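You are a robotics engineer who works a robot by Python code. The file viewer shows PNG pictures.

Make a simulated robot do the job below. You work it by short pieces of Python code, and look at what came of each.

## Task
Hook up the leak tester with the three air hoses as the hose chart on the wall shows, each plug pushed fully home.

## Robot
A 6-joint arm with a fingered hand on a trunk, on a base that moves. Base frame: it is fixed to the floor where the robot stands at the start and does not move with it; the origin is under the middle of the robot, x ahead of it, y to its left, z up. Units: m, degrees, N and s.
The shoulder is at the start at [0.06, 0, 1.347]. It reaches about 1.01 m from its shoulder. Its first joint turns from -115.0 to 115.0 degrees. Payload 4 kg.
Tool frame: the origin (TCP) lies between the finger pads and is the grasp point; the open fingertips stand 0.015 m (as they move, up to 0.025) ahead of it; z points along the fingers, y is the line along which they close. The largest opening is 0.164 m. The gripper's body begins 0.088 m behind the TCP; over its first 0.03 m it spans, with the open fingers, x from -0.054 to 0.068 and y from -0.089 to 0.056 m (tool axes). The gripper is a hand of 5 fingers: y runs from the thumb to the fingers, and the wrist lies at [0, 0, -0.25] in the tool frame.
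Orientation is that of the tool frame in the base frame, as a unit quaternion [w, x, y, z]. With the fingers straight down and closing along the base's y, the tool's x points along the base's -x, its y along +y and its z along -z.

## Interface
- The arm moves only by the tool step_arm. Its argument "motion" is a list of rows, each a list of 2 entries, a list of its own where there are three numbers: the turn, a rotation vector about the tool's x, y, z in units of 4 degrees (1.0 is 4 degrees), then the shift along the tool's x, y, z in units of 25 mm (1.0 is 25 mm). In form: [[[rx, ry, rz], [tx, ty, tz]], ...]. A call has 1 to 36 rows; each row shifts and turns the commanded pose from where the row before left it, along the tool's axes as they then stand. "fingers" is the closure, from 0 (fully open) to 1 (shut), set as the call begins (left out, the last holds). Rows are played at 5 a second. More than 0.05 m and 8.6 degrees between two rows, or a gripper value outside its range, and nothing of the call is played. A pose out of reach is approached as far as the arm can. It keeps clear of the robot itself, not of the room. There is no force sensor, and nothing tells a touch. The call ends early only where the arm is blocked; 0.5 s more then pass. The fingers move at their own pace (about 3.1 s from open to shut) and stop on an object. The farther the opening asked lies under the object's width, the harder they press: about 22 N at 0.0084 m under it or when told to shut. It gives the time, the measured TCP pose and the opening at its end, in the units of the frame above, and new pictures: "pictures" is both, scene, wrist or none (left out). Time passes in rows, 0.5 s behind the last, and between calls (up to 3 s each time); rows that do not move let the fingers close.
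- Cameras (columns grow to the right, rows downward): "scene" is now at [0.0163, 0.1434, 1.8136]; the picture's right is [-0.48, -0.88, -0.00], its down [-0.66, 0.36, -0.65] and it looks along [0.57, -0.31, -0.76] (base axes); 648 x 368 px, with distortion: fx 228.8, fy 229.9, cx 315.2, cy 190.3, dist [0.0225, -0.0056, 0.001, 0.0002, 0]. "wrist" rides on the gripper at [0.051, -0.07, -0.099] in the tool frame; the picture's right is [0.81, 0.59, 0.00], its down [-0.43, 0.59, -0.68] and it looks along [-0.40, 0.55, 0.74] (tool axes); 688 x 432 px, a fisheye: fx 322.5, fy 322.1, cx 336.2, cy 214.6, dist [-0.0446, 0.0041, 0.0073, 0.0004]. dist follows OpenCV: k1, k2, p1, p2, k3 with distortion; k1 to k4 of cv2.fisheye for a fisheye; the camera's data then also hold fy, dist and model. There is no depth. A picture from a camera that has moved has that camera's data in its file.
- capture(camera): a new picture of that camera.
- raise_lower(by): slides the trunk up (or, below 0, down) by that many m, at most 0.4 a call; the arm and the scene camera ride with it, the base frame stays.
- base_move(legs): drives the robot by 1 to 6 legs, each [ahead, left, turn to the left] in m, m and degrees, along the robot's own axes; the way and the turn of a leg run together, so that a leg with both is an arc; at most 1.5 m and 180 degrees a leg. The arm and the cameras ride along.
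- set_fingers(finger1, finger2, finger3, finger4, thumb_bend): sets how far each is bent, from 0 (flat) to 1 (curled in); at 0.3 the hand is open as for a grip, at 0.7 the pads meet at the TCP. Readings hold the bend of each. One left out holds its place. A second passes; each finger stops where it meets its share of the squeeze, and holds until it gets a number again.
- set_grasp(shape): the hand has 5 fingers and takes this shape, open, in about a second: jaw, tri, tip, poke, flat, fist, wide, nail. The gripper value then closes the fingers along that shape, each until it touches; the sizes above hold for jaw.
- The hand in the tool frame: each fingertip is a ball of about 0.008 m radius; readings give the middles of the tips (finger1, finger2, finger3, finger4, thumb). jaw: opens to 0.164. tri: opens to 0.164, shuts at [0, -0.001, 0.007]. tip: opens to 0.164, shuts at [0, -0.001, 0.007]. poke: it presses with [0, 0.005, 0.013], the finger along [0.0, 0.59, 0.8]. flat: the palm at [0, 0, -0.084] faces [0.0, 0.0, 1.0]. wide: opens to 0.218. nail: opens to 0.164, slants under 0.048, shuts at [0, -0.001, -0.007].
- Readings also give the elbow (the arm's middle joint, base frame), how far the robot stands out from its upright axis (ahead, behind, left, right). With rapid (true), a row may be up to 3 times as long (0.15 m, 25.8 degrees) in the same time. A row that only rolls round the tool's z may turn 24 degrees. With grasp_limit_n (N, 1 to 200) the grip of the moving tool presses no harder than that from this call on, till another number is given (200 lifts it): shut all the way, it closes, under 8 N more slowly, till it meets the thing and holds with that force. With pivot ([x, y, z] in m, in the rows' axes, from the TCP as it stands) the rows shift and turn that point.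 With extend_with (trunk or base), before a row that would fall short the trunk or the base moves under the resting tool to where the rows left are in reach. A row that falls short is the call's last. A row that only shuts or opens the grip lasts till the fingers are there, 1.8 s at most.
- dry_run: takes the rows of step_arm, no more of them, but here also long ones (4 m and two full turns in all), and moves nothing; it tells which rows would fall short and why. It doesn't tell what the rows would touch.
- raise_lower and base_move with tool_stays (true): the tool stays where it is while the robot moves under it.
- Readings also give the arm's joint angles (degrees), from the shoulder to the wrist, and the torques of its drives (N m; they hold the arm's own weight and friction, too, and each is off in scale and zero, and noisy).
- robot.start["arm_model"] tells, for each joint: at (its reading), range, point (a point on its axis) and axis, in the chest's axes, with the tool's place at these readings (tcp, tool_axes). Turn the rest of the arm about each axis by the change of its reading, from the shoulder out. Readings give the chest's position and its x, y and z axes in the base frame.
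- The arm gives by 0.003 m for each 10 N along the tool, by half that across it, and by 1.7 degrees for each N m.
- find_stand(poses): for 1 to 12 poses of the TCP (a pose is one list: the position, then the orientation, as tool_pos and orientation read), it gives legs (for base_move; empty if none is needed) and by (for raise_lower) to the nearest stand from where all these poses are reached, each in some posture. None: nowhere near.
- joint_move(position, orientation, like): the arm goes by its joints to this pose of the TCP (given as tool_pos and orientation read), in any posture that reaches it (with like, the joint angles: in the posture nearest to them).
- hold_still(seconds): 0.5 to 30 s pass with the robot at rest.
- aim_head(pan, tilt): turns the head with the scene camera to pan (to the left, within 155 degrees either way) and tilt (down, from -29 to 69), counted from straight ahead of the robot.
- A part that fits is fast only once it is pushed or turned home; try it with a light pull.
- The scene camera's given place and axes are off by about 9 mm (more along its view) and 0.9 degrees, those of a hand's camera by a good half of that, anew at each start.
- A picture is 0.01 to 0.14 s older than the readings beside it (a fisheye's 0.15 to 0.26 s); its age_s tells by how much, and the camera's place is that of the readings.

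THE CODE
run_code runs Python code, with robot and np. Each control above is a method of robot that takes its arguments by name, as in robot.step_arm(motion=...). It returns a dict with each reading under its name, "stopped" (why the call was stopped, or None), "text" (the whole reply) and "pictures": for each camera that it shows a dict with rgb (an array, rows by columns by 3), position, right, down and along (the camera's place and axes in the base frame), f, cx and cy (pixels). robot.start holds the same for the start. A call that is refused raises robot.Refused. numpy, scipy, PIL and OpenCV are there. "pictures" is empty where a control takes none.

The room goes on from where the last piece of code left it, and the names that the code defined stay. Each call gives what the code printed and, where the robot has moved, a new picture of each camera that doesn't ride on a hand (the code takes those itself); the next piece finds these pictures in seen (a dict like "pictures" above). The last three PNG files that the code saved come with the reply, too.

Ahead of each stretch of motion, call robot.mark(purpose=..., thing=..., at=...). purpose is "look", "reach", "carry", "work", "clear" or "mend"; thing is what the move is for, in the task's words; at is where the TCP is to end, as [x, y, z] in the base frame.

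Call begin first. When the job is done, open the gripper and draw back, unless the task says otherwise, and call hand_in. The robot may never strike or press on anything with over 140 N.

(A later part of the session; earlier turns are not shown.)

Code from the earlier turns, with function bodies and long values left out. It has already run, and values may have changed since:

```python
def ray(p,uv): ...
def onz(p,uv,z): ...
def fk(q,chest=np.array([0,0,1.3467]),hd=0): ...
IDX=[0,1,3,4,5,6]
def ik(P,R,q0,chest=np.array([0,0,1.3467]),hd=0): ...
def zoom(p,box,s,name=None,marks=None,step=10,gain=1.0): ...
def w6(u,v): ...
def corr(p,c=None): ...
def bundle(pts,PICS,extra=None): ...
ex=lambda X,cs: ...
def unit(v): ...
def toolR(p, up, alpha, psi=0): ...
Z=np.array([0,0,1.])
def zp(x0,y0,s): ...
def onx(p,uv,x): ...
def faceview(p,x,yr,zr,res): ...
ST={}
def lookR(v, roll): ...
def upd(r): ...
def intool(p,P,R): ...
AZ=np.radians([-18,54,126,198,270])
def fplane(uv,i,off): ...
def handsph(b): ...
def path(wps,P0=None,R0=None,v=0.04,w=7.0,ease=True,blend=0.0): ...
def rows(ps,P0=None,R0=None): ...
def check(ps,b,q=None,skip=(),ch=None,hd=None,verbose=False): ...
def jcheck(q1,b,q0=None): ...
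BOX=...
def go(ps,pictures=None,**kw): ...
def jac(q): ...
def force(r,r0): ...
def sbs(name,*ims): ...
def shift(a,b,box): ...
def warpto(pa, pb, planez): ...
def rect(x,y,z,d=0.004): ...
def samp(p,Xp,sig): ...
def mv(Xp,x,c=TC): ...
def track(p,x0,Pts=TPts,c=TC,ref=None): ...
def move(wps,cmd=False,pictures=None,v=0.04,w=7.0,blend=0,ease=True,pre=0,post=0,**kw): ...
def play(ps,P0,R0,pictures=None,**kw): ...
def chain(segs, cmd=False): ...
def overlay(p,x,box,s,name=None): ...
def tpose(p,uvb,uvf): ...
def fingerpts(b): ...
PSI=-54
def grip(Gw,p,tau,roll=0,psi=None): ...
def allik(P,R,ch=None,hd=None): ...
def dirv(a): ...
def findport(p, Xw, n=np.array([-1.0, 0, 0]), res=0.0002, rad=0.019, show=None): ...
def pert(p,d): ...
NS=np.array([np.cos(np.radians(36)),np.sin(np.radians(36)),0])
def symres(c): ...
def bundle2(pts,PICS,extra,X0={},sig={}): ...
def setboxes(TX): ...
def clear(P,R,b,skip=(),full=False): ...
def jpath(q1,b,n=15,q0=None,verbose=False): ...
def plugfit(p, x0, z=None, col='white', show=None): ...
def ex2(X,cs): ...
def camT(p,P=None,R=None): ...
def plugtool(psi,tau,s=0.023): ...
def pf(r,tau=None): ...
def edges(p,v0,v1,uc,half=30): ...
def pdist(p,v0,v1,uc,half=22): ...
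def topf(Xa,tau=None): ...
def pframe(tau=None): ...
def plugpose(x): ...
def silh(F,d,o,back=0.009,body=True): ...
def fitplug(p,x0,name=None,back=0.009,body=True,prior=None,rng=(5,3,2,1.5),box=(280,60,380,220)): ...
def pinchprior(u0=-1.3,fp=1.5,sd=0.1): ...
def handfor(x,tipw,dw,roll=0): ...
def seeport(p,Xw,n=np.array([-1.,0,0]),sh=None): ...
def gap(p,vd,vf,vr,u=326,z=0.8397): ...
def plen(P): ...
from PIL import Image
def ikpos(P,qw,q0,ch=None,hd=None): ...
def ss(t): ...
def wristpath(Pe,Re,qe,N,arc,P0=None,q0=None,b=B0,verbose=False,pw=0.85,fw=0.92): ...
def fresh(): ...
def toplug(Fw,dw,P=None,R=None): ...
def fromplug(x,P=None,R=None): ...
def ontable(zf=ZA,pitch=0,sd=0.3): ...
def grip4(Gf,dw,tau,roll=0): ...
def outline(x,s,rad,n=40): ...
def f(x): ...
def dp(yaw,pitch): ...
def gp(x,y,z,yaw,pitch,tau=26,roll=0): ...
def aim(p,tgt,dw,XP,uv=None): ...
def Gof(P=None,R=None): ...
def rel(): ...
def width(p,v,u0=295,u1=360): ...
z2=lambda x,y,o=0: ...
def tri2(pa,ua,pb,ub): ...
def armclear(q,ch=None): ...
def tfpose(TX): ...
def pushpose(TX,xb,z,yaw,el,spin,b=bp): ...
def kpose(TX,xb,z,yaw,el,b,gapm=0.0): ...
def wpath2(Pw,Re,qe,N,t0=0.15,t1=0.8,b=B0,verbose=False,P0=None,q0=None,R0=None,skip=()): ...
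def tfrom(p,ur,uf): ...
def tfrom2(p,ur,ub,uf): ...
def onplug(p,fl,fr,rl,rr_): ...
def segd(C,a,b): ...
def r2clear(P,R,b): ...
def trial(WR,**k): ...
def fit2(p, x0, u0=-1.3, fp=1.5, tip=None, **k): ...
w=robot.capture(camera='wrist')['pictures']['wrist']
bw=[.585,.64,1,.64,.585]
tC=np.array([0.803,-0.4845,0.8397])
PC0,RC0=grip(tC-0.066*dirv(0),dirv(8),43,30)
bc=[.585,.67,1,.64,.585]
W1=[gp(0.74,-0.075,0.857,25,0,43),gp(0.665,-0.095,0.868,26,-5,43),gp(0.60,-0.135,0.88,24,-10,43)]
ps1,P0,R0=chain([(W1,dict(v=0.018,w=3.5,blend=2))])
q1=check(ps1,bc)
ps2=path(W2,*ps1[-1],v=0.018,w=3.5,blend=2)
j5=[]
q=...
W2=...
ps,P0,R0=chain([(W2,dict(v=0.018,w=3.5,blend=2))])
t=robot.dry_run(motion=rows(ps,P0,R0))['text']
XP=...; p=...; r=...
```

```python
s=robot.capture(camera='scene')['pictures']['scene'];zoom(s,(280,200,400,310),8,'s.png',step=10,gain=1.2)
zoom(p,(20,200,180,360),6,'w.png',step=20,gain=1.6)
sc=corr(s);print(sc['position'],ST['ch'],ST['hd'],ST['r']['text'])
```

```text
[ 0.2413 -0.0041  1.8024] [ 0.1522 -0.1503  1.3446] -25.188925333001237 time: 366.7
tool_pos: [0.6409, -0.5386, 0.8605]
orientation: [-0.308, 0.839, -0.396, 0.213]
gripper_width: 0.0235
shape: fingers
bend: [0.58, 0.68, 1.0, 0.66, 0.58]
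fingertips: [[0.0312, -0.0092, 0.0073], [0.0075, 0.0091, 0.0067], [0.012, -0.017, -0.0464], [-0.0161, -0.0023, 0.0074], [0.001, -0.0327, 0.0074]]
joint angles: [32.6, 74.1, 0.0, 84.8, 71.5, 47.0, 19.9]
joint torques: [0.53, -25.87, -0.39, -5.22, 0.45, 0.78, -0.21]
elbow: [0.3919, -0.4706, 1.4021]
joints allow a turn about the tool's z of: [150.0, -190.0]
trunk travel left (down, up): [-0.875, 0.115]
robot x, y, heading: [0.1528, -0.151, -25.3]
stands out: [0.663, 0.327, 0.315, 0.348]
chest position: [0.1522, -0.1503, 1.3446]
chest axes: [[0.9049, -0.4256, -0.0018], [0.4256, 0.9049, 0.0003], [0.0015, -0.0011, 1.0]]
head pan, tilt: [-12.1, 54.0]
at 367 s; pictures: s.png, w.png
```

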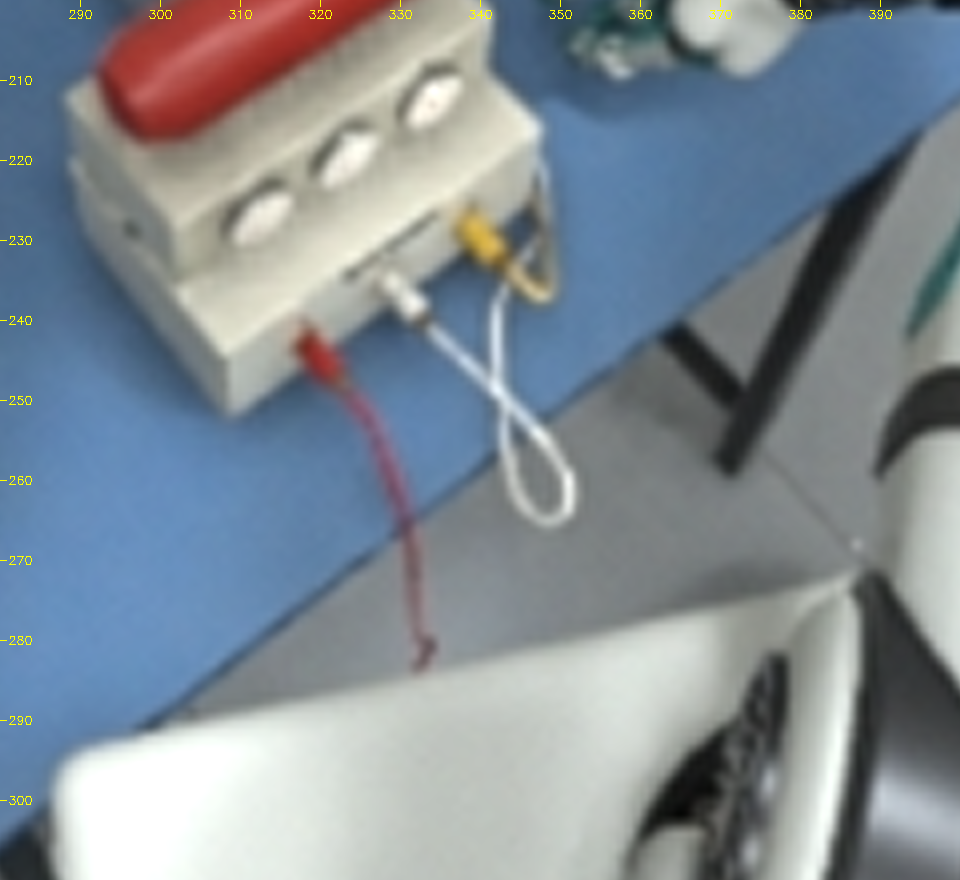

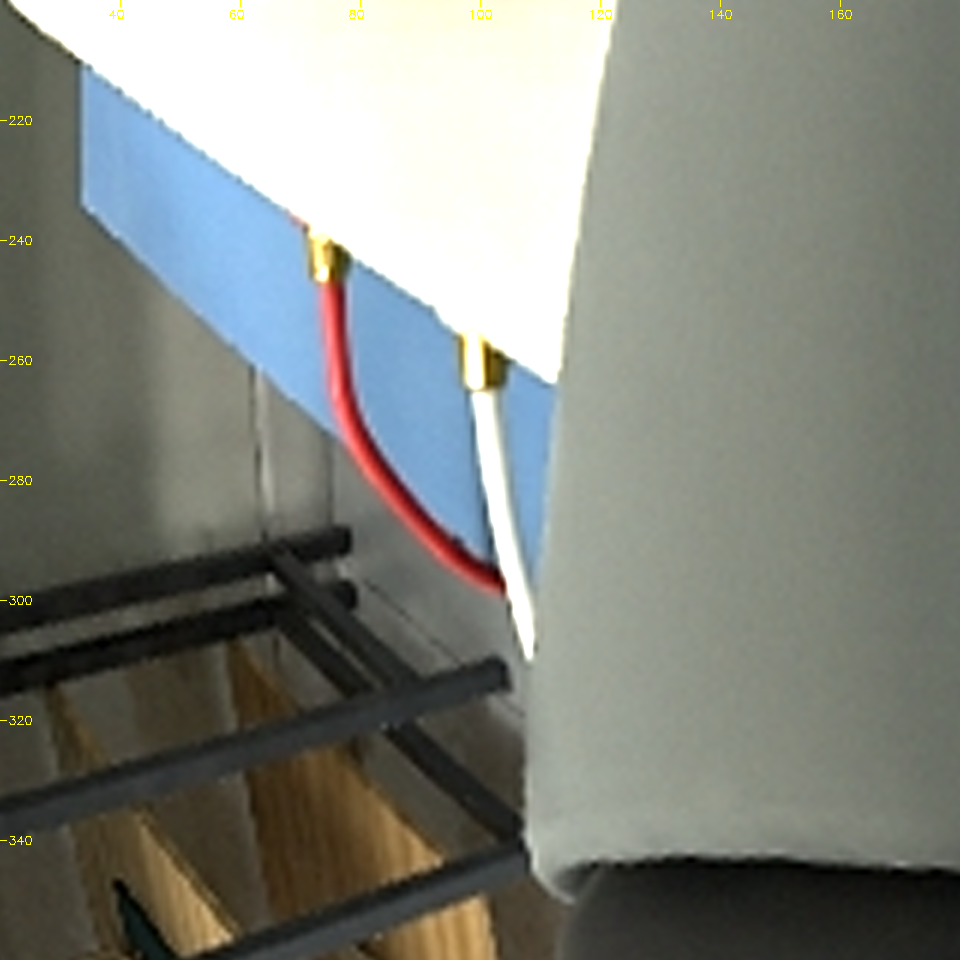

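```python
S=[robot.capture(camera='scene')['pictures']['scene'] for _ in range(8)]
sa=dict(S[0]);sa['rgb']=np.mean([np.asarray(x['rgb'],float) for x in S],0)
zoom(sa,(312,240,352,292),20,'s.png',step=5,gain=1.3)
for u in[(323,248),(326,252),(328.5,258),(330.5,266),(332,274),(332.5,279),(333.8,281),(332,283.5)]:
    print(u,[onz(sc,u,z).round(3) for z in(0.83,0.8,0.6,0.4,0.2,0.008)])
```

```text
(323, 248) [array([ 0.555, -0.273,  0.83 ]), array([ 0.565, -0.281,  0.8  ]), array([ 0.63 , -0.337,  0.6  ]), array([ 0.694, -0.392,  0.4  ]), array([ 0.759, -0.447,  0.2  ]), array([ 0.821, -0.5  ,  0.008])]
(326, 252) [array([ 0.533, -0.272,  0.83 ]), array([ 0.542, -0.28 ,  0.8  ]), array([ 0.602, -0.336,  0.6  ]), array([ 0.662, -0.391,  0.4  ]), array([ 0.722, -0.446,  0.2  ]), array([ 0.779, -0.499,  0.008])]
(328.5, 258) [array([ 0.505, -0.264,  0.83 ]), array([ 0.514, -0.272,  0.8  ]), array([ 0.568, -0.325,  0.6  ]), array([ 0.622, -0.379,  0.4  ]), array([ 0.676, -0.432,  0.2  ]), array([ 0.729, -0.483,  0.008])]
(330.5, 266) [array([ 0.473, -0.249,  0.83 ]), array([ 0.481, -0.256,  0.8  ]), array([ 0.528, -0.307,  0.6  ]), array([ 0.576, -0.357,  0.4  ]), array([ 0.624, -0.407,  0.2  ]), array([ 0.67 , -0.456,  0.008])]
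(332, 274) [array([ 0.444, -0.233,  0.83 ]), array([ 0.45, -0.24,  0.8 ]), array([ 0.492, -0.287,  0.6  ]), array([ 0.534, -0.334,  0.4  ]), array([ 0.576, -0.381,  0.2  ]), array([ 0.616, -0.426,  0.008])]
(332.5, 279) [array([ 0.428, -0.221,  0.83 ]), array([ 0.433, -0.228,  0.8  ]), array([ 0.472, -0.273,  0.6  ]), array([ 0.51 , -0.318,  0.4  ]), array([ 0.548, -0.362,  0.2  ]), array([ 0.585, -0.405,  0.008])]
(333.8, 281) [array([ 0.418, -0.221,  0.83 ]), array([ 0.424, -0.227,  0.8  ]), array([ 0.46 , -0.272,  0.6  ]), array([ 0.497, -0.316,  0.4  ]), array([ 0.533, -0.361,  0.2  ]), array([ 0.568, -0.404,  0.008])]
(332, 283.5) [array([ 0.415, -0.209,  0.83 ]), array([ 0.421, -0.215,  0.8  ]), array([ 0.456, -0.257,  0.6  ]), array([ 0.492, -0.299,  0.4  ]), array([ 0.528, -0.341,  0.2  ]), array([ 0.562, -0.381,  0.008])]
at 367 s; pictures: s.png
```

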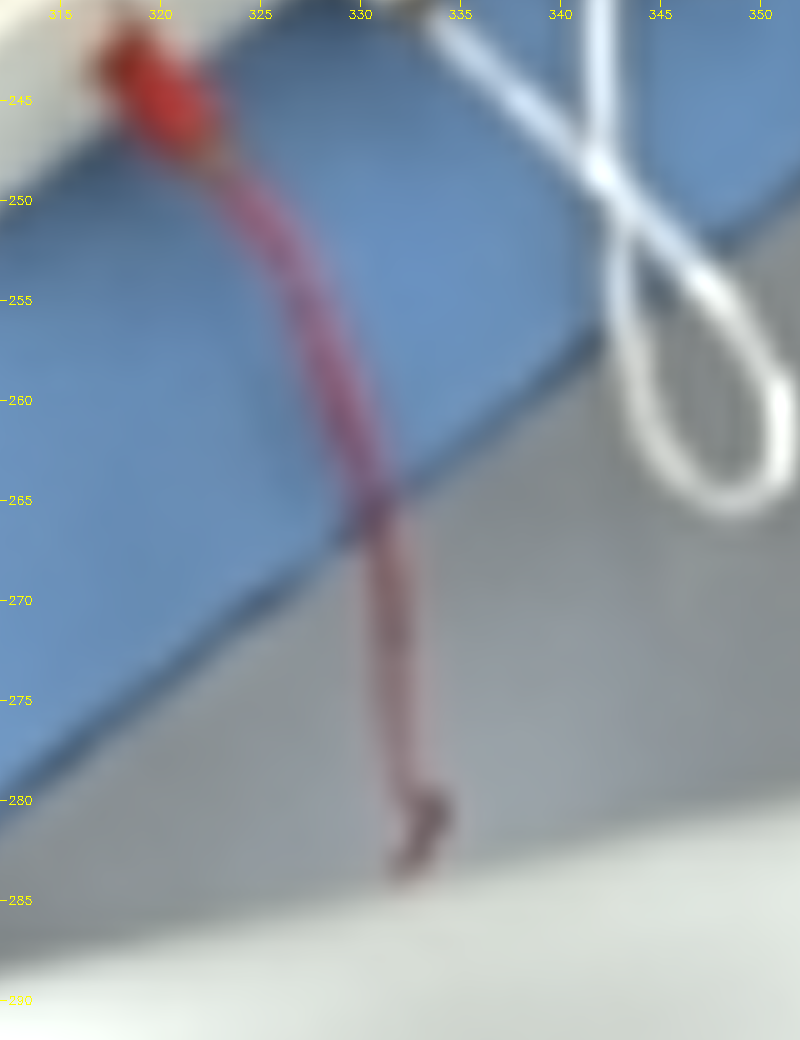

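```python
W=camT(p)
cur=np.array([(322.6,247.8),(324.5,250.2),(326,252.5),(328.3,258),(330.5,265.5),(331.5,271),(332,279)]);tt=np.linspace(0,len(cur)-1,200);cu=np.c_[np.interp(tt,range(len(cur)),cur[:,0]),np.interp(tt,range(len(cur)),cur[:,1])]
for u in[(74.5,240),(75,247),(75.3,255),(76,262),(80,274),(88,285),(98,294),(103,296.5)]:
    o,d=ray(W,u);best=(9,)
    for c in cu:
        o2,d2=ray(sc,c);A=np.c_[d,-d2];t=np.linalg.lstsq(A,o2-o,rcond=None)[0];e=np.linalg.norm(o+d*t[0]-o2-d2*t[1])
        if e<best[0]:best=(e,(o+d*t[0]).round(4),c.round(1))
    print(u,best, 'y=-.268:',(o+d*(-0.268-o[1])/d[1]).round(4))
print('white loop',[onz(sc,u,0.8).round(3) for u in[(349,265.3),(351.3,261),(344.5,261),(342.5,250)]])
w1=corr(w)
print('base rim at z=.25,.1',[[onz(w1,u,z).round(3) for u in[(362,322),(385,345),(397,385)]] for z in(.3,.15)])
print('old loop',[[ (lambda o,d:(o+d*(x-o[0])/d[0]).round(2))(*ray(w1,u)) for u in[(18,290),(50,310),(115,317),(240,332),(270,327),(300,305)]] for x in(0.44,)])
```

```text
(74.5, 240) (np.float64(0.0012618548376150621), array([ 0.5551, -0.2689,  0.8405]), array([322.6, 247.8])) y=-.268: [ 0.5548 -0.268   0.84  ]
(75, 247) (np.float64(2.4904806928129724e-05), array([ 0.5477, -0.2694,  0.8401]), array([323.5, 248.9])) y=-.268: [ 0.5473 -0.268   0.8395]
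(75.3, 255) (np.float64(9.193555591464356e-05), array([ 0.539 , -0.2691,  0.8398]), array([324.7, 250.5])) y=-.268: [ 0.5386 -0.268   0.8393]
(76, 262) (np.float64(7.168727111859933e-05), array([ 0.5311, -0.2686,  0.8389]), array([325.7, 252. ])) y=-.268: [ 0.5309 -0.268   0.8386]
(80, 274) (np.float64(0.0002630372736177117), array([ 0.5158, -0.2658,  0.8328]), array([327.3, 255.6])) y=-.268: [ 0.5167 -0.268   0.8339]
(88, 285) (np.float64(0.0001732096433507208), array([ 0.4993, -0.2619,  0.8205]), array([328.9, 260.1])) y=-.268: [ 0.5021 -0.268   0.8237]
(98, 294) (np.float64(4.089927687686145e-05), array([ 0.4829, -0.2573,  0.804 ]), array([330.4, 265.1])) y=-.268: [ 0.4884 -0.268   0.81  ]
(103, 296.5) (np.float64(8.762956264824416e-05), array([ 0.4769, -0.2552,  0.7952]), array([330.8, 267.2])) y=-.268: [ 0.4837 -0.268   0.8028]
white loop [array([ 0.434, -0.323,  0.8  ]), array([ 0.442, -0.344,  0.8  ]), array([ 0.46, -0.32,  0.8 ]), array([ 0.504, -0.346,  0.8  ])]
base rim at z=.25,.1 [[array([ 0.327, -0.331,  0.3  ]), array([ 0.269, -0.383,  0.3  ]), array([ 0.159, -0.415,  0.3  ])], [array([ 0.282, -0.344,  0.15 ]), array([ 0.21 , -0.407,  0.15 ]), array([ 0.077, -0.446,  0.15 ])]]
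old loop [[array([0.44, 0.21, 0.69]), array([0.44, 0.05, 0.73]), array([ 0.44, -0.04,  0.71]), array([ 0.44, -0.19,  0.71]), array([ 0.44, -0.21,  0.69]), array([ 0.44, -0.23,  0.6 ])]]
at 367 s; pictures: none, as the robot has not moved
```

```python
def tipsb(b,tau=43):
    G,pp=plugtool(PSI,tau);t=np.radians(tau);e=np.array([np.cos(np.radians(PSI)),np.sin(np.radians(PSI)),0]);u=np.sin(t)*e-np.cos(t)*Z;o=[]
    for i in range(5):
        c=fingerpts(b[i])[3];ee=np.array([np.cos(AZ[i]),np.sin(AZ[i]),0]);o.append(((ee*c[0]+Z*c[1])-G)@np.array([pp,NS,u]).T*1000)
    return np.array(o).round(1)
for b in(0.55,0.64,0.684,0.72,0.74,0.76):print(b,tipsb([b,b,1,b,b])[[0,1,3,4]].tolist())
bo=[.55,.635,1,.635,.55];bk=[.55,.735,1,.735,.55]
BOX['w2h']=([0.47,-0.345,0.8],[0.55,-0.322,0.842])
for yaw,pit in[(0,0),(0,-8),(5,-8),(8,-12),(10,-15)]:
    Pq,Rq=gp(0.519,-0.2665,0.816,yaw,pit,43);print(yaw,pit,clear(Pq,Rq,bo,full=True),[q for q in allik(Pq,Rq) if q[5]>0],robot.dry_run(motion=rows([gp(0.535,-0.47,0.88,8,-2,43,5),gp(0.52,-0.3,0.88,5,-8,43),(Pq,Rq)]))['text'].split('\n')[0][:150])
```

```text
0.55 [[27.2, 23.2, 25.1], [-5.1, 37.6, -5.0], [-5.1, -37.6, -5.0], [27.2, -23.2, 25.1]]
0.64 [[16.2, 12.2, 14.8], [-0.8, 19.8, -1.1], [-0.8, -19.8, -1.1], [16.2, -12.2, 14.8]]
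0.684 [[10.5, 6.9, 10.2], [0.8, 11.2, 1.2], [0.8, -11.2, 1.2], [10.5, -6.9, 10.2]]
0.72 [[3.5, 3.2, 10.1], [-0.9, 5.1, 6.0], [-0.9, -5.1, 6.0], [3.5, -3.2, 10.1]]
0.74 [[-0.4, 1.1, 10.1], [-1.9, 1.7, 8.7], [-1.9, -1.7, 8.7], [-0.4, -1.1, 10.1]]
0.76 [[-4.3, -1.0, 10.0], [-2.9, -1.7, 11.4], [-2.9, 1.7, 11.4], [-4.3, 1.0, 10.0]]
0 0 {'table': (0.0058, 'f2'), 'r1': (0.0041, 'f1'), 'w2': (0.0217, 'f1'), 'w2h': (-0.0049, 'f2')} [array([  8.,  80.,   0., 133., 157.,  72., -54.])] every row is in reach
0 -8 {'table': (0.006, 'f2'), 'r1': (0.0035, 'f1'), 'w2': (0.0204, 'f1'), 'w2h': (-0.0028, 'f2')} [array([  3.,  74.,   0., 134., 162.,  61., -51.])] every row is in reach
5 -8 {'table': (0.006, 'f2'), 'tlow': (0.0284, 'f1'), 'r1': (0.0008, 'f1'), 'w2': (0.0224, 'f1'), 'w2h': (-0.0045, 'f2')} [array([  6.,  74.,   0., 133., 157.,  59., -54.])] every row is in reach
8 -12 {'table': (0.0061, 'f2'), 'tlow': (0.026, 'f1'), 'r1': (-0.0011, 'f1'), 'w2': (0.0231, 'f1'), 'w2h': (-0.0026, 'f2')} [array([  5.,  71.,   0., 133., 156.,  52., -55.])] every row is in reach
10 -15 {'table': (0.0061, 'f2'), 'tlow': (0.0237, 'f1'), 'r1': (-0.0025, 'f1'), 'w2': (0.024, 'f1'), 'w2h': (-0.0024, 'f2')} [array([  4.,  69.,   0., 133., 156.,  47., -55.])] every row is in reach
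at 367 s; pictures: scene
```

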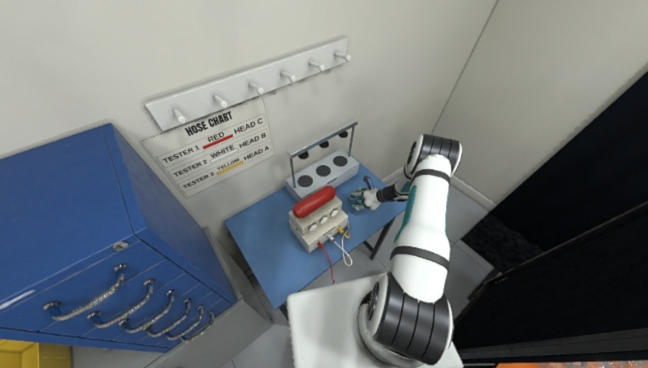

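```python
bo=[.54,.635,1,.635,.54];bk=[.54,.725,1,.725,.54]
K0=gp(0.518,-0.2655,0.816,2,-5,43)
KA=[gp(0.58,-0.52,0.87,9,-2,43,11),gp(0.53,-0.46,0.885,7,-3,43,4),gp(0.518,-0.35,0.89,4,-5,43),gp(0.518,-0.275,0.885,3,-6,43),gp(0.518,-0.2655,0.862,2,-5,43)]
KB=[gp(0.50,-0.266,0.858,8,-15,43),gp(0.435,-0.285,0.88,35,-24,43),gp(0.41,-0.36,0.885,58,-22,43),gp(0.41,-0.55,0.875,75,-10,43),gp(0.41,-0.80,0.87,80,0,43)]
KC=[gp(0.41,-0.78,1.05,80,0,43),gp(0.42,-0.62,1.28,85,5,43),gp(0.66,-0.58,1.28,95,5,43),gp(0.60,-0.70,1.10,90,0,43),gp(0.53,-0.76,0.83,85,0,43)]
q=ST['q']
for a,b in KA+[K0]+KB+KC:
    q,e=ik(a,b,q,ST['ch'],ST['hd']);print(Gof(a,b).round(3),q.round(0),round(e,1),clear(a,b,bo))
print(robot.dry_run(motion=rows(KA+[K0]+KB+KC))['text'][:600])
```

```text
[ 0.58 -0.52  0.87] [ 37.  66.   0. 102.  84.  42.  -2.] 0.0 (0.0447, 'tlow', 'th')
[ 0.53  -0.46   0.885] [ 37.  60.   0. 121. 107.  40. -31.] 0.0 (0.0291, 'tlow', 'th')
[ 0.518 -0.35   0.89 ] [ 24.  59.   0. 138. 139.  49. -54.] 0.0 (0.0339, 'y3', 'f2')
[ 0.518 -0.275  0.885] [  9.  62.   0. 143. 155.  59. -53.] 0.0 (0.0333, 'tlow', 'f1')
[ 0.518 -0.266  0.862] [  6.  68.   0. 140. 158.  63. -53.] 0.0 (0.0277, 'r1', 'f2')
[ 0.518 -0.266  0.816] [  6.  76.   0. 134. 158.  65. -54.] 0.0 (-0.0042, 'w2h', 'f2')
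[ 0.5   -0.266  0.858] [  6.  62.   0. 141. 157.  48. -55.] 0.0 (0.023, 'r1', 'f1')
[ 0.435 -0.285  0.88 ] [ 18.  54.   0. 143. 137.  28. -74.] 0.0 (0.0402, 'w2h', 'f2')
[ 0.41  -0.36   0.885] [ 33.  52.   0. 133.  77.  19. -50.] 0.0 (0.0515, 'w2h', 'f1')
[ 0.41  -0.55   0.875] [ 46.  67.   0.  90.  22.  54. -20.] 0.0 (0.0795, 'table', 'f2')
[ 0.41 -0.8   0.87] [ 53.  94.   0.  27.  16.  81. -17.] 62.2 (0.0762, 'table', 'f2')
[ 0.41 -0.78  1.05] [ 52.  66.   0.  55.  16.  81. -17.] 58.7 (0.2444, 'table', 'f2')
[ 0.42 -0.62  1.28] [ 48.  25.   0.  94.  19.  81. -16.] 80.9 (0.377, 'tank', 'f2')
[ 0.66 -0.58  1.28] [27. 37.  0. 76. 28. 81. -4.] 87.5 (0.2038, 'bar', 'f2')
[ 0.6 -0.7  1.1] [ 36.  62.   0.  56.  21.  81. -10.] 62.6 (0.1928, 'bar', 'f2')
[ 0.53 -0.76  0.83] [ 43. 102.   0.  17.  19.  81. -12.] 67.6 (0.0198, 'table', 'f2')
would fall short: row 11, 12, 13, 14, 15, 16 (row 11: joint 5 at its end (1 is at the shoulder); short by 0.126 m and 6.0 degrees; no clear posture reaches the last pose from here; it does with the base 0.141 m ahead and -0.141 to the left; with extend_with the robot looks for a place from which the rows are in reach)
fingertips at the last pose, as now bent (base frame): [[0.551, -0.738, 0.85], [0.541, -0.759, 0.829], [0.528, -0.776, 0.885], [0.516, -0.759, 0.826], [0.513, -0.734, 0.85]]
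at 367 s; pictures: scene
```

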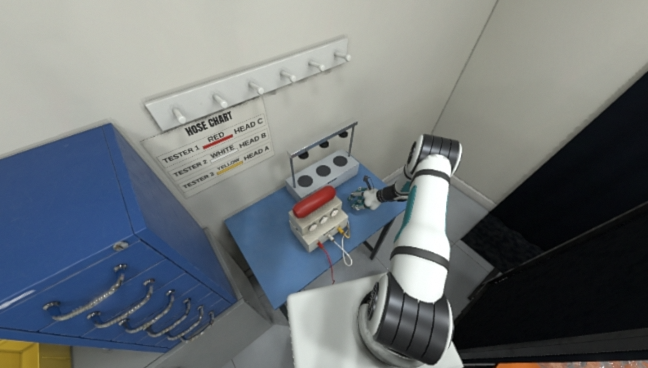

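```python
robot.mark(purpose='mend',thing='red hose whose free plug slipped off the table',at=[float(x) for x in K0[0]])
r=upd(robot.set_fingers(finger1=0.54,finger2=0.635,finger4=0.635,thumb_bend=0.54))
ps,P0,R0=chain([(KA,dict(v=0.028,w=5,blend=2))]);check(ps,bo);t=robot.dry_run(motion=rows(ps,P0,R0))['text'];print(t[:60])
if t.startswith('every'):
    r=play(ps,P0,R0,pictures='wrist');pf(r,43)
    p,P,R=fresh();ST['P']=(P+ST['P'])/2;zoom(p,(0,0,688,432),1.5,'w.png',step=50);zoom(p,(240,100,440,432),3,'z.png',step=20,gain=1.5)
```

```text
n 14 ikerr 0.0 dq 10 qend [  6.  68.   0. 140. 158.  63. -53.] clear (0.0156, 'tlow', 'th', 4)
every row is in reach
fingertips at the last pose, as now be
t 371.8 stop None P [ 0.518  -0.2635  0.8695] err mm [ 0.2  2.  -1. ] deg [ 0.1 -0.1  0.4] q [  6.3  67.8   0.  140.4 157.2  63.1 -53. ] 
   tq [0.52, -17.71, -0.3, 3.31, -0.35, 0.81, -0.19] bend [0.54, 0.63, 1.0, 0.63, 0.54] w 0.0325
bend [0.54, 0.63, 1.0, 0.63, 0.54] sep 41.8 | f,l,u mm: f2 [-1.3 21.  -1.1] f4 [ -2.2 -20.8  -1.1] f1 [28.  24.  26.2] th [ 28.  -23.3  25.9]
at 372 s; pictures: scene, w.png, z.png
```

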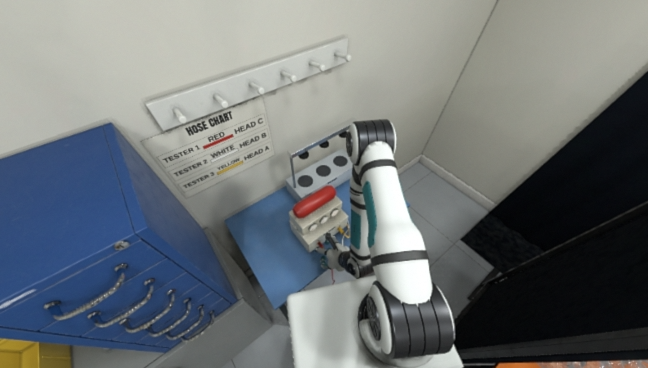

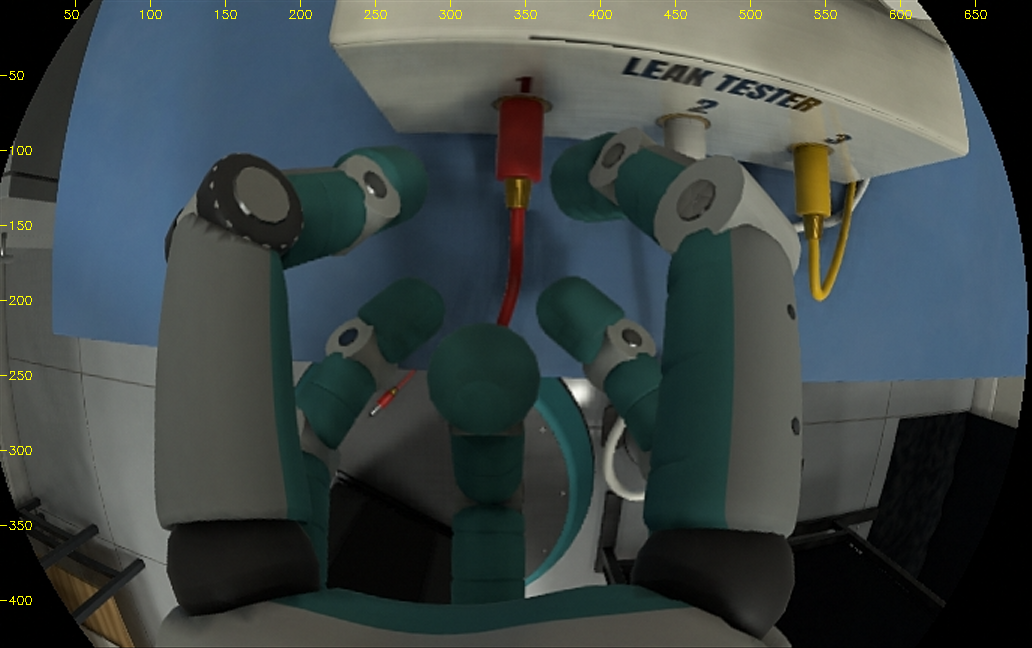

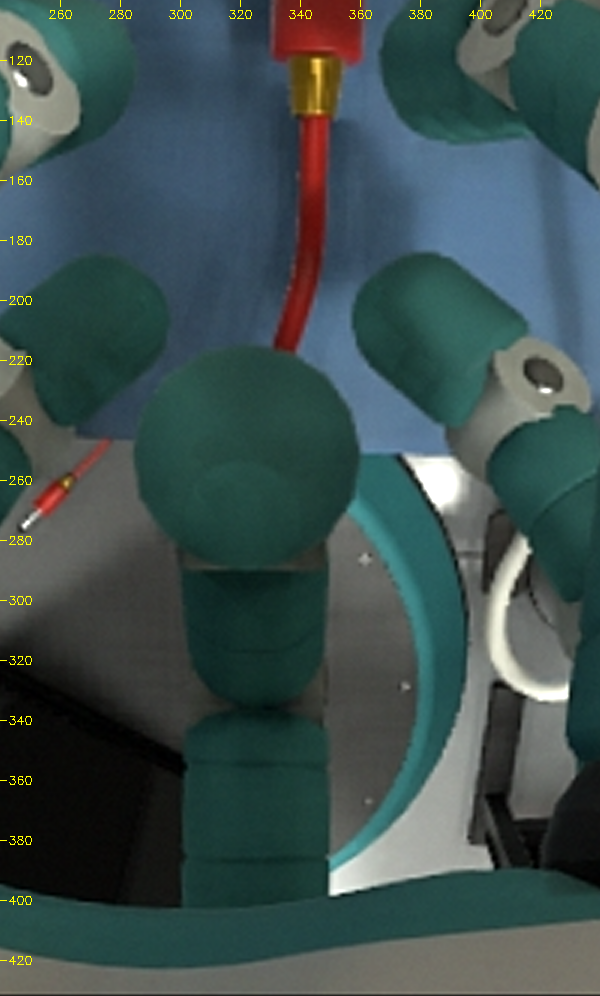

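```python
W=camT(p)
for z in(0.15,0.2,0.25,0.3):
    a,b,c=onz(W,(246.5,276.5),z),onz(W,(265,259),z),onz(W,(276,247),z);print(z,a.round(3),b.round(3),c.round(3),np.linalg.norm(a-b).round(4))
print([onz(W,u,z).round(4) for u,z in[((344.5,140),0.8393),((344,170),0.838),((342,195),0.833),((335.5,216),0.825)]])
K0=gp(0.518,-0.2665,0.816,2,-5,43)
r=move([K0],v=0.01,post=1,pictures='wrist',grasp_limit_n=200);pf(r,43)
p,P,R=fresh();ST['P']=(P+ST['P'])/2;zoom(p,(200,40,500,300),3.3,'z.png',step=20,gain=1.4)
```

```text
0.15 [ 0.259 -0.03   0.15 ] [ 0.315 -0.084  0.15 ] [ 0.351 -0.115  0.15 ] 0.0776
0.2 [ 0.275 -0.043  0.2  ] [ 0.327 -0.095  0.2  ] [ 0.361 -0.124  0.2  ] 0.0731
0.25 [ 0.291 -0.057  0.25 ] [ 0.339 -0.105  0.25 ] [ 0.371 -0.133  0.25 ] 0.0686
0.3 [ 0.306 -0.071  0.3  ] [ 0.352 -0.116  0.3  ] [ 0.381 -0.141  0.3  ] 0.064
[array([ 0.5486, -0.2703,  0.8393]), array([ 0.5331, -0.2708,  0.838 ]), array([ 0.52  , -0.2705,  0.833 ]), array([ 0.5079, -0.2677,  0.825 ])]
t 373.5 stop None P [ 0.5176 -0.2698  0.8238] err mm [-0.2 -3.3 -0.7] deg [ 0.1  0.  -0.2] q [  7.3  75.8   0.  133.5 157.1  64.  -53.7] 
   tq [0.48, -18.21, -0.4, 3.34, -0.38, 0.76, -0.24] bend [0.54, 0.63, 1.0, 0.63, 0.54] w 0.0325
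bend [0.54, 0.63, 1.0, 0.63, 0.54] sep 41.8 | f,l,u mm: f2 [-1.3 21.  -1.1] f4 [ -2.2 -20.8  -1.1] f1 [28.  24.  26.2] th [ 28.  -23.3  25.9]
at 373 s; pictures: scene, z.png
```

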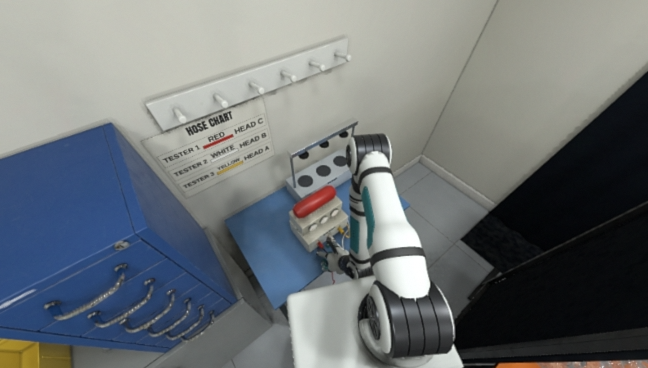

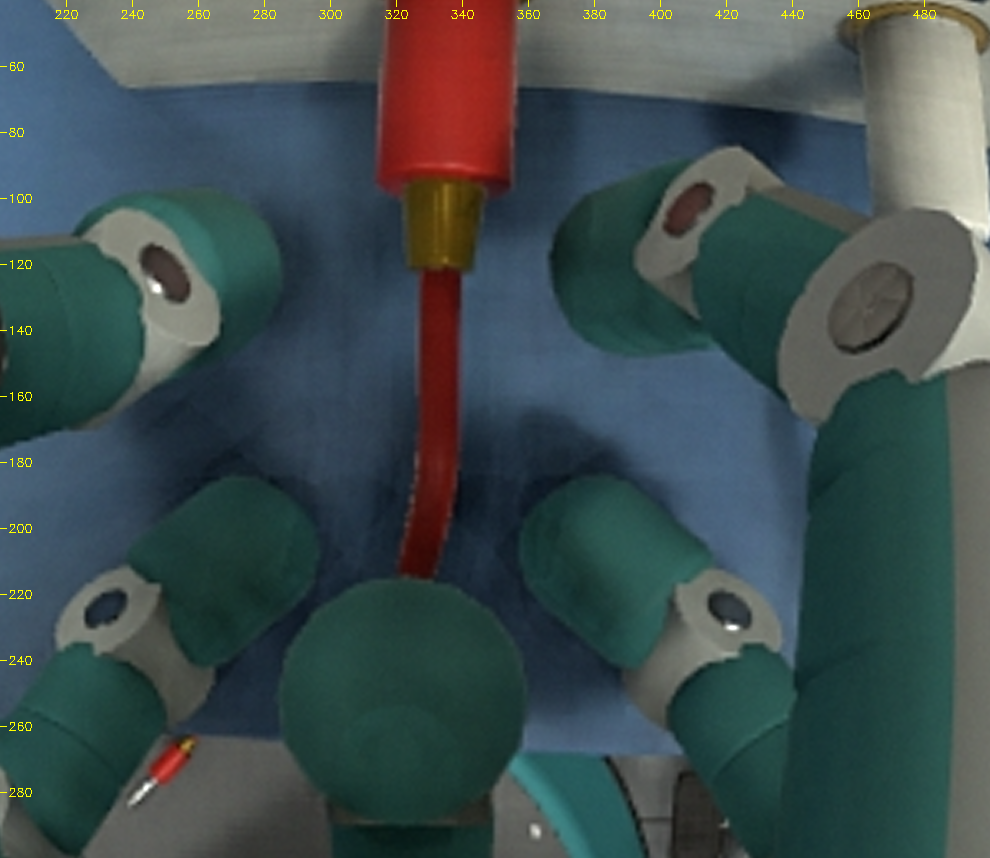

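```python
r=upd(robot.set_fingers(finger2=0.73,finger4=0.73));pf(r,43);r0=r
p,P,R=fresh();zoom(p,(260,120,400,270),6,'z.png',step=20,gain=1.6)
```

```text
bend [0.54, 0.71, 1.0, 0.71, 0.54] sep 12.9 | f,l,u mm: f2 [0.8 6.4 3.1] f4 [ 2.  -6.4  4.2] f1 [28.  24.  26.2] th [ 28.  -23.3  25.9]
at 375 s; pictures: scene, z.png
```

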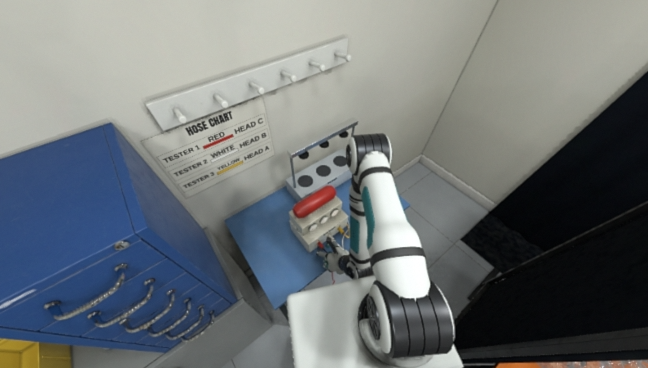

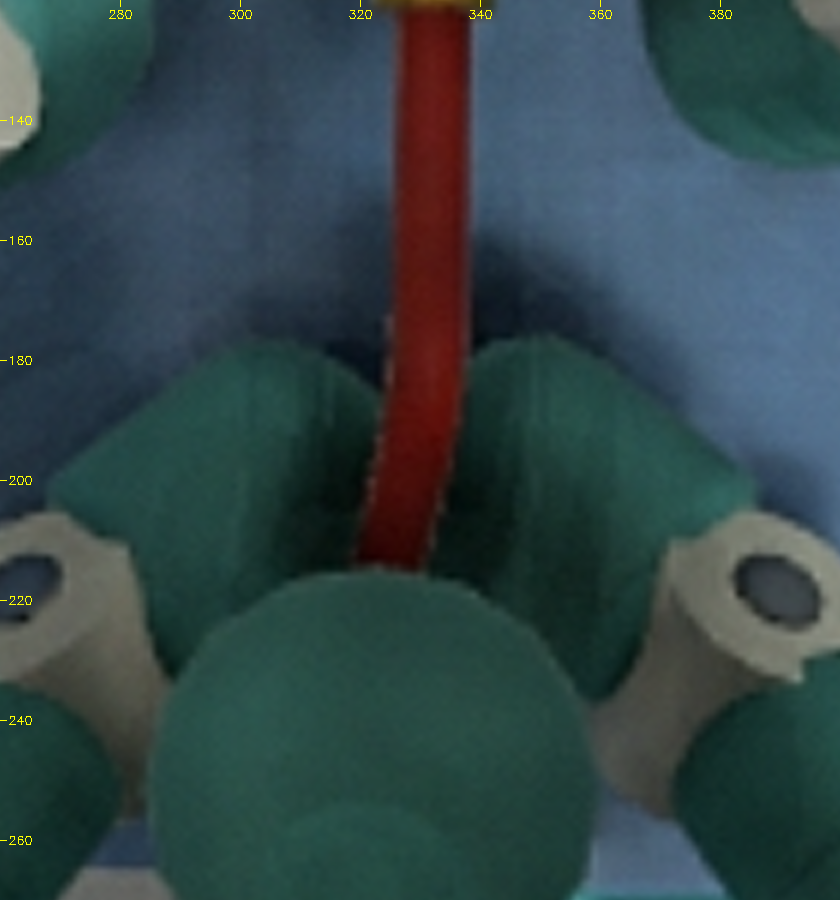

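```python
KB=[gp(0.495,-0.268,0.838,6,-14,43),gp(0.44,-0.28,0.862,26,-24,43)]
KB2=[gp(0.412,-0.33,0.88,45,-22,43),gp(0.41,-0.45,0.895,62,-20,43),gp(0.41,-0.60,0.91,72,-30,43),gp(0.41,-0.74,0.93,76,-42,43)]
ps,P0,R0=chain([(KB,dict(v=0.007,w=2.2,blend=2))],cmd=True);q1=check(ps,bk)
ps2=path(KB2,*ps[-1],v=0.012,w=2.5,blend=2);check(ps2,bk,q=q1)
t=robot.dry_run(motion=rows((ps+ps2)[1::2],P0,R0))['text'];print(t[:250])
if t.startswith('every'):
    robot.mark(purpose='mend',thing='draw the hanging red hose up through the fingers',at=[float(x) for x in KB2[-1][0]])
    r=play(ps,P0,R0,pictures='wrist');pf(r,43)
    p,P,R=fresh();ST['P']=(P+ST['P'])/2;zoom(p,(0,0,688,432),1.5,'w.png',step=50)
```

```text
n 16 ikerr 0.0 dq 3 qend [ 15.  58.   0. 142. 146.  33. -72.] clear (0.0039, 'r1', 'f1', 0)
n 43 ikerr 0.0 dq 8 qend [45. 60.  0. 82.  1. 38. -3.] clear (0.0371, 'w2h', 'f1', 3)
every row is in reach
fingertips at the last pose, as now bent (base frame): [[0.441, -0.702, 0.93], [0.415, -0.731, 0.932], [0.414, -0.709, 0.983], [0.402, -0.727, 0.932], [0.394, -0.691, 0.93]]
t 378.3 stop None P [ 0.4451 -0.2802  0.8696] err mm [ 2.8 -1.3 -0.5] deg [-0.3  0.  -0.5] q [ 15.2  57.6   0.  142.4 146.9  32.7 -72.1] 
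   tq [0.81, -14.99, -0.32, 5.86, 0.14, -1.08, -0.17] bend [0.54, 0.69, 1.0, 0.72, 0.54] w 0.0325
bend [0.54, 0.69, 1.0, 0.72, 0.54] sep 15.5 | f,l,u mm: f2 [ 4.3 10.7  4.8] f4 [ 2.9 -4.7  6.2] f1 [28.  24.  26.2] th [ 28.  -23.3  25.9]
at 379 s; pictures: scene, w.png
```

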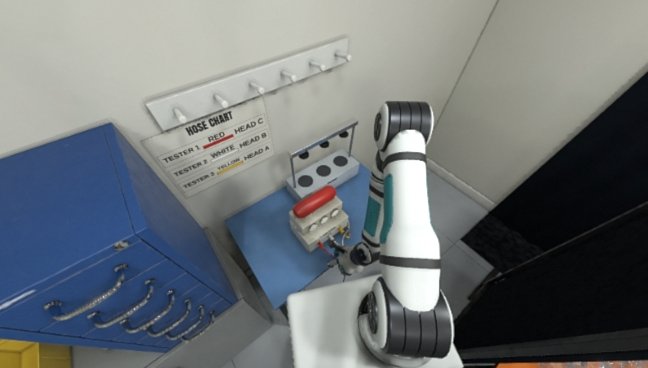

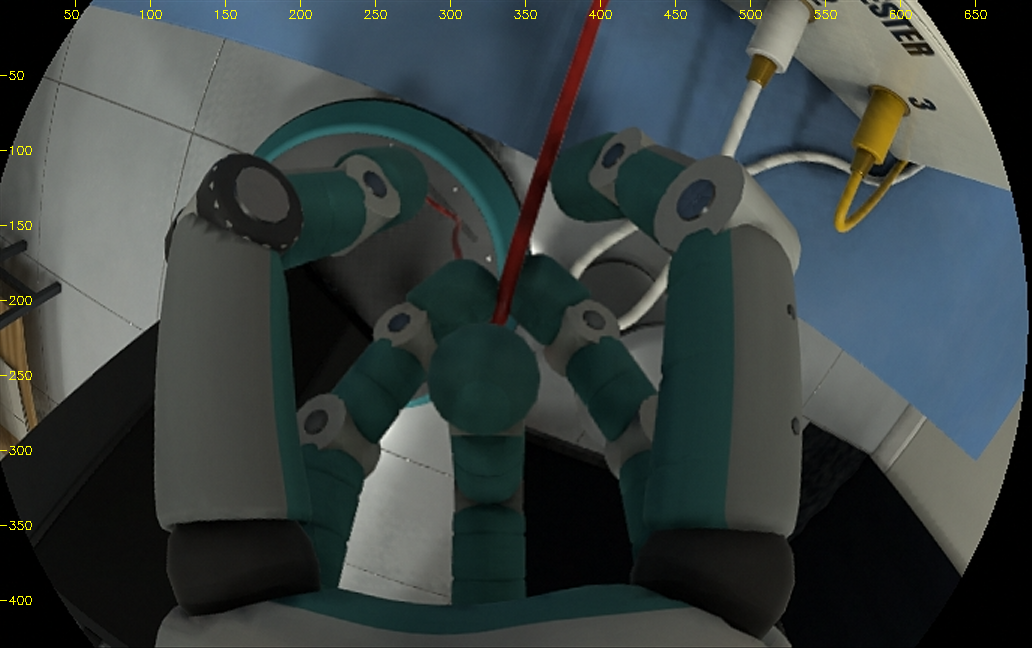

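```python
zoom(p,(260,120,400,270),6,'z.png',step=20,gain=1.8)
S=[robot.capture(camera='scene')['pictures']['scene'] for _ in range(6)]
sb=dict(S[0]);sb['rgb']=np.mean([np.asarray(x['rgb'],float) for x in S],0)
a=zoom(sa,(305,225,355,290),12,None,step=10,gain=1.3);b=zoom(sb,(305,225,355,290),12,None,step=10,gain=1.3);Image.fromarray(np.hstack([a,b])).save('s.png')
print(robot.dry_run(motion=[[[0,0,0],[0,0,0]]])['text'][:50]);print(Gof(),r['joint torques'])
```

```text
every row is in reach
fingertips at the last pose,
[ 0.4423 -0.2807  0.8617] [0.81, -14.99, -0.32, 5.86, 0.14, -1.08, -0.17]
at 379 s; pictures: scene, z.png, s.png
```

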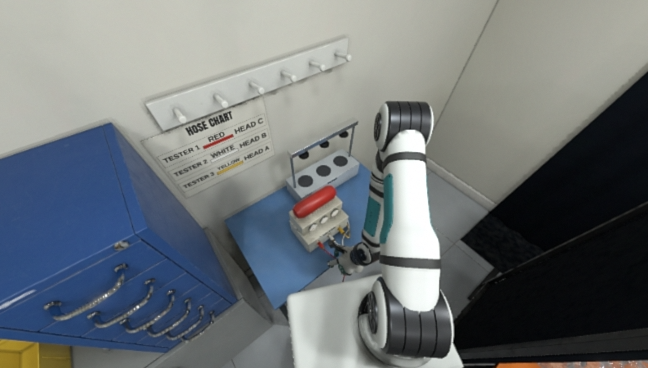

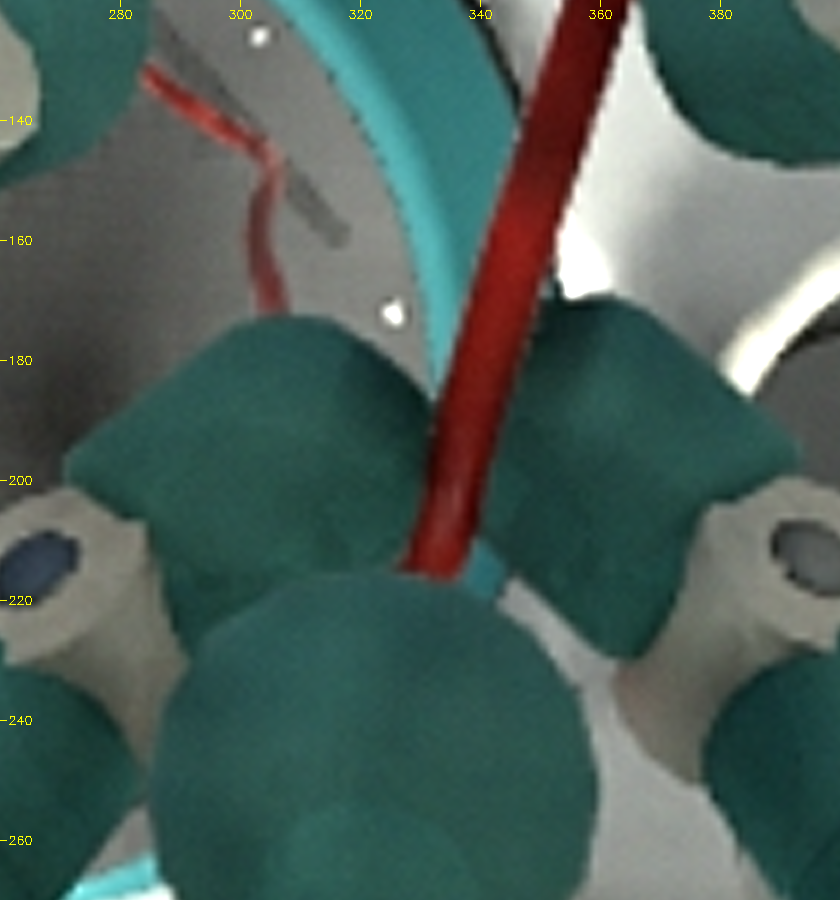

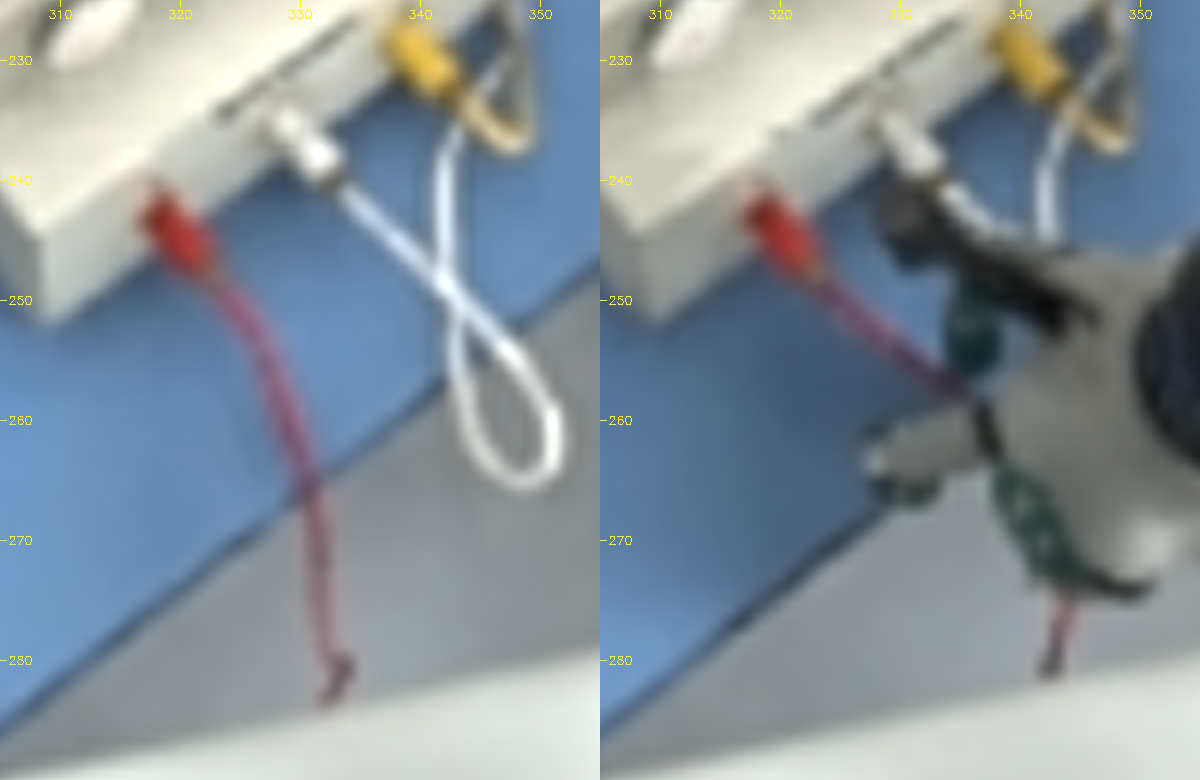

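```python
DAT=[([26.2,85.9,0,58.7,61.6,50.3,12.3],[-0.07,-28.51,-0.25,-6.97,0.65,0.57,-0.24]),
([27.6,85,0,57.5,57.4,53.9,12.7],[0.31,-27.79,-0.33,-7.59,0.52,0.76,-0.14]),
([21,72.5,0,132.4,146.2,62.4,-55.8],[0.51,-18.5,-0.39,2.5,-0.42,0.81,-0.11]),
([20,69.8,0,131,143.9,57,-54.9],[-0.1,-18.81,-0.35,1.68,-0.35,0.85,-0.13]),
([21.5,73.1,0,131.2,144.7,62.9,-55.3],[0.38,-17.96,-0.34,2.05,-0.39,1.01,-0.21]),
([-32.4,73.6,0,91.8,158.7,29,-28.1],[0.09,-25.98,-0.21,-4.46,0.14,1.01,-0.22]),
([-31.4,70.7,0,97.6,158.2,31.9,-29.5],[0.06,-24.98,-0.35,-4.18,0.04,0.96,-0.14]),
([-21.2,57.9,0,135.1,159,45.2,-45],[-0.19,-18.75,-0.46,0.6,-0.01,0.8,-0.2]),
([32.6,74.1,0,84.8,71.5,47,19.9],[0.53,-25.87,-0.39,-5.22,0.45,0.78,-0.21]),
([6.3,67.8,0,140.4,157.2,63.1,-53],[0.52,-17.71,-0.3,3.31,-0.35,0.81,-0.19]),
([7.3,75.8,0,133.5,157.1,64,-53.7],[0.48,-18.21,-0.4,3.34,-0.38,0.76,-0.24])]
print(IDX)
def hts(q):
    p_,R_,pts=fk(q,ST['ch'],ST['hd']);return np.array([pts[3][2],pts[5][2]-pts[3][2],R_[2,2]])
def greg(q):
    q=np.array(q,float);return np.array([(hts(q+d)-hts(q-d))/np.radians(0.2) for d in np.eye(7)[IDX]*0.1])
A=[];y=[]
for q_,t_ in DAT:
    A.append(np.c_[greg(q_),np.eye(6)]);y.append(np.array(t_)[IDX])
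A=np.vstack(A);y=np.concatenate(y);wg=np.tile([1,.7,1,3,3,1],len(DAT))
reg=np.c_[np.zeros((6,3)),np.eye(6)]*0.7
GP=np.linalg.lstsq(np.vstack([A*wg[:,None],reg]),np.r_[y*wg,np.zeros(6)],rcond=None)[0];print(GP.round(2),(y-A@GP).reshape(-1,6).std(0).round(2))
def fabs(r):
    q=np.array(r['joint angles']);J=jac(q);dt=np.array(r['joint torques'])[IDX]-np.c_[greg(q),np.eye(6)]@GP
    w=np.array([1,.5,1,2,2,0.]);return np.linalg.lstsq(J*w[:,None],dt*w,rcond=None)[0].round(1)
print([fabs({'joint angles':a,'joint torques':b}).tolist() for a,b in DAT]);print('now',fabs(r))
```

```text
[0, 1, 3, 4, 5, 6]
[60.37 25.52  1.6   0.21 -0.01 -0.17 -0.03 -0.11 -0.18] [0.27 0.32 0.25 0.07 0.07 0.04]
[[0.5, 0.1, -0.3], [-0.4, 0.1, 0.3], [-0.3, -0.2, -0.0], [0.9, 0.4, -1.0], [0.5, -0.2, -0.5], [-1.2, -0.2, 1.4], [-0.2, 0.2, 0.1], [-0.2, 0.3, 0.3], [0.0, -0.6, 0.1], [-0.7, -0.2, 1.1], [-0.4, -0.1, 0.5]]
now [-7.2 -0.3  3. ]
at 379 s; pictures: none, as the robot has not moved
```

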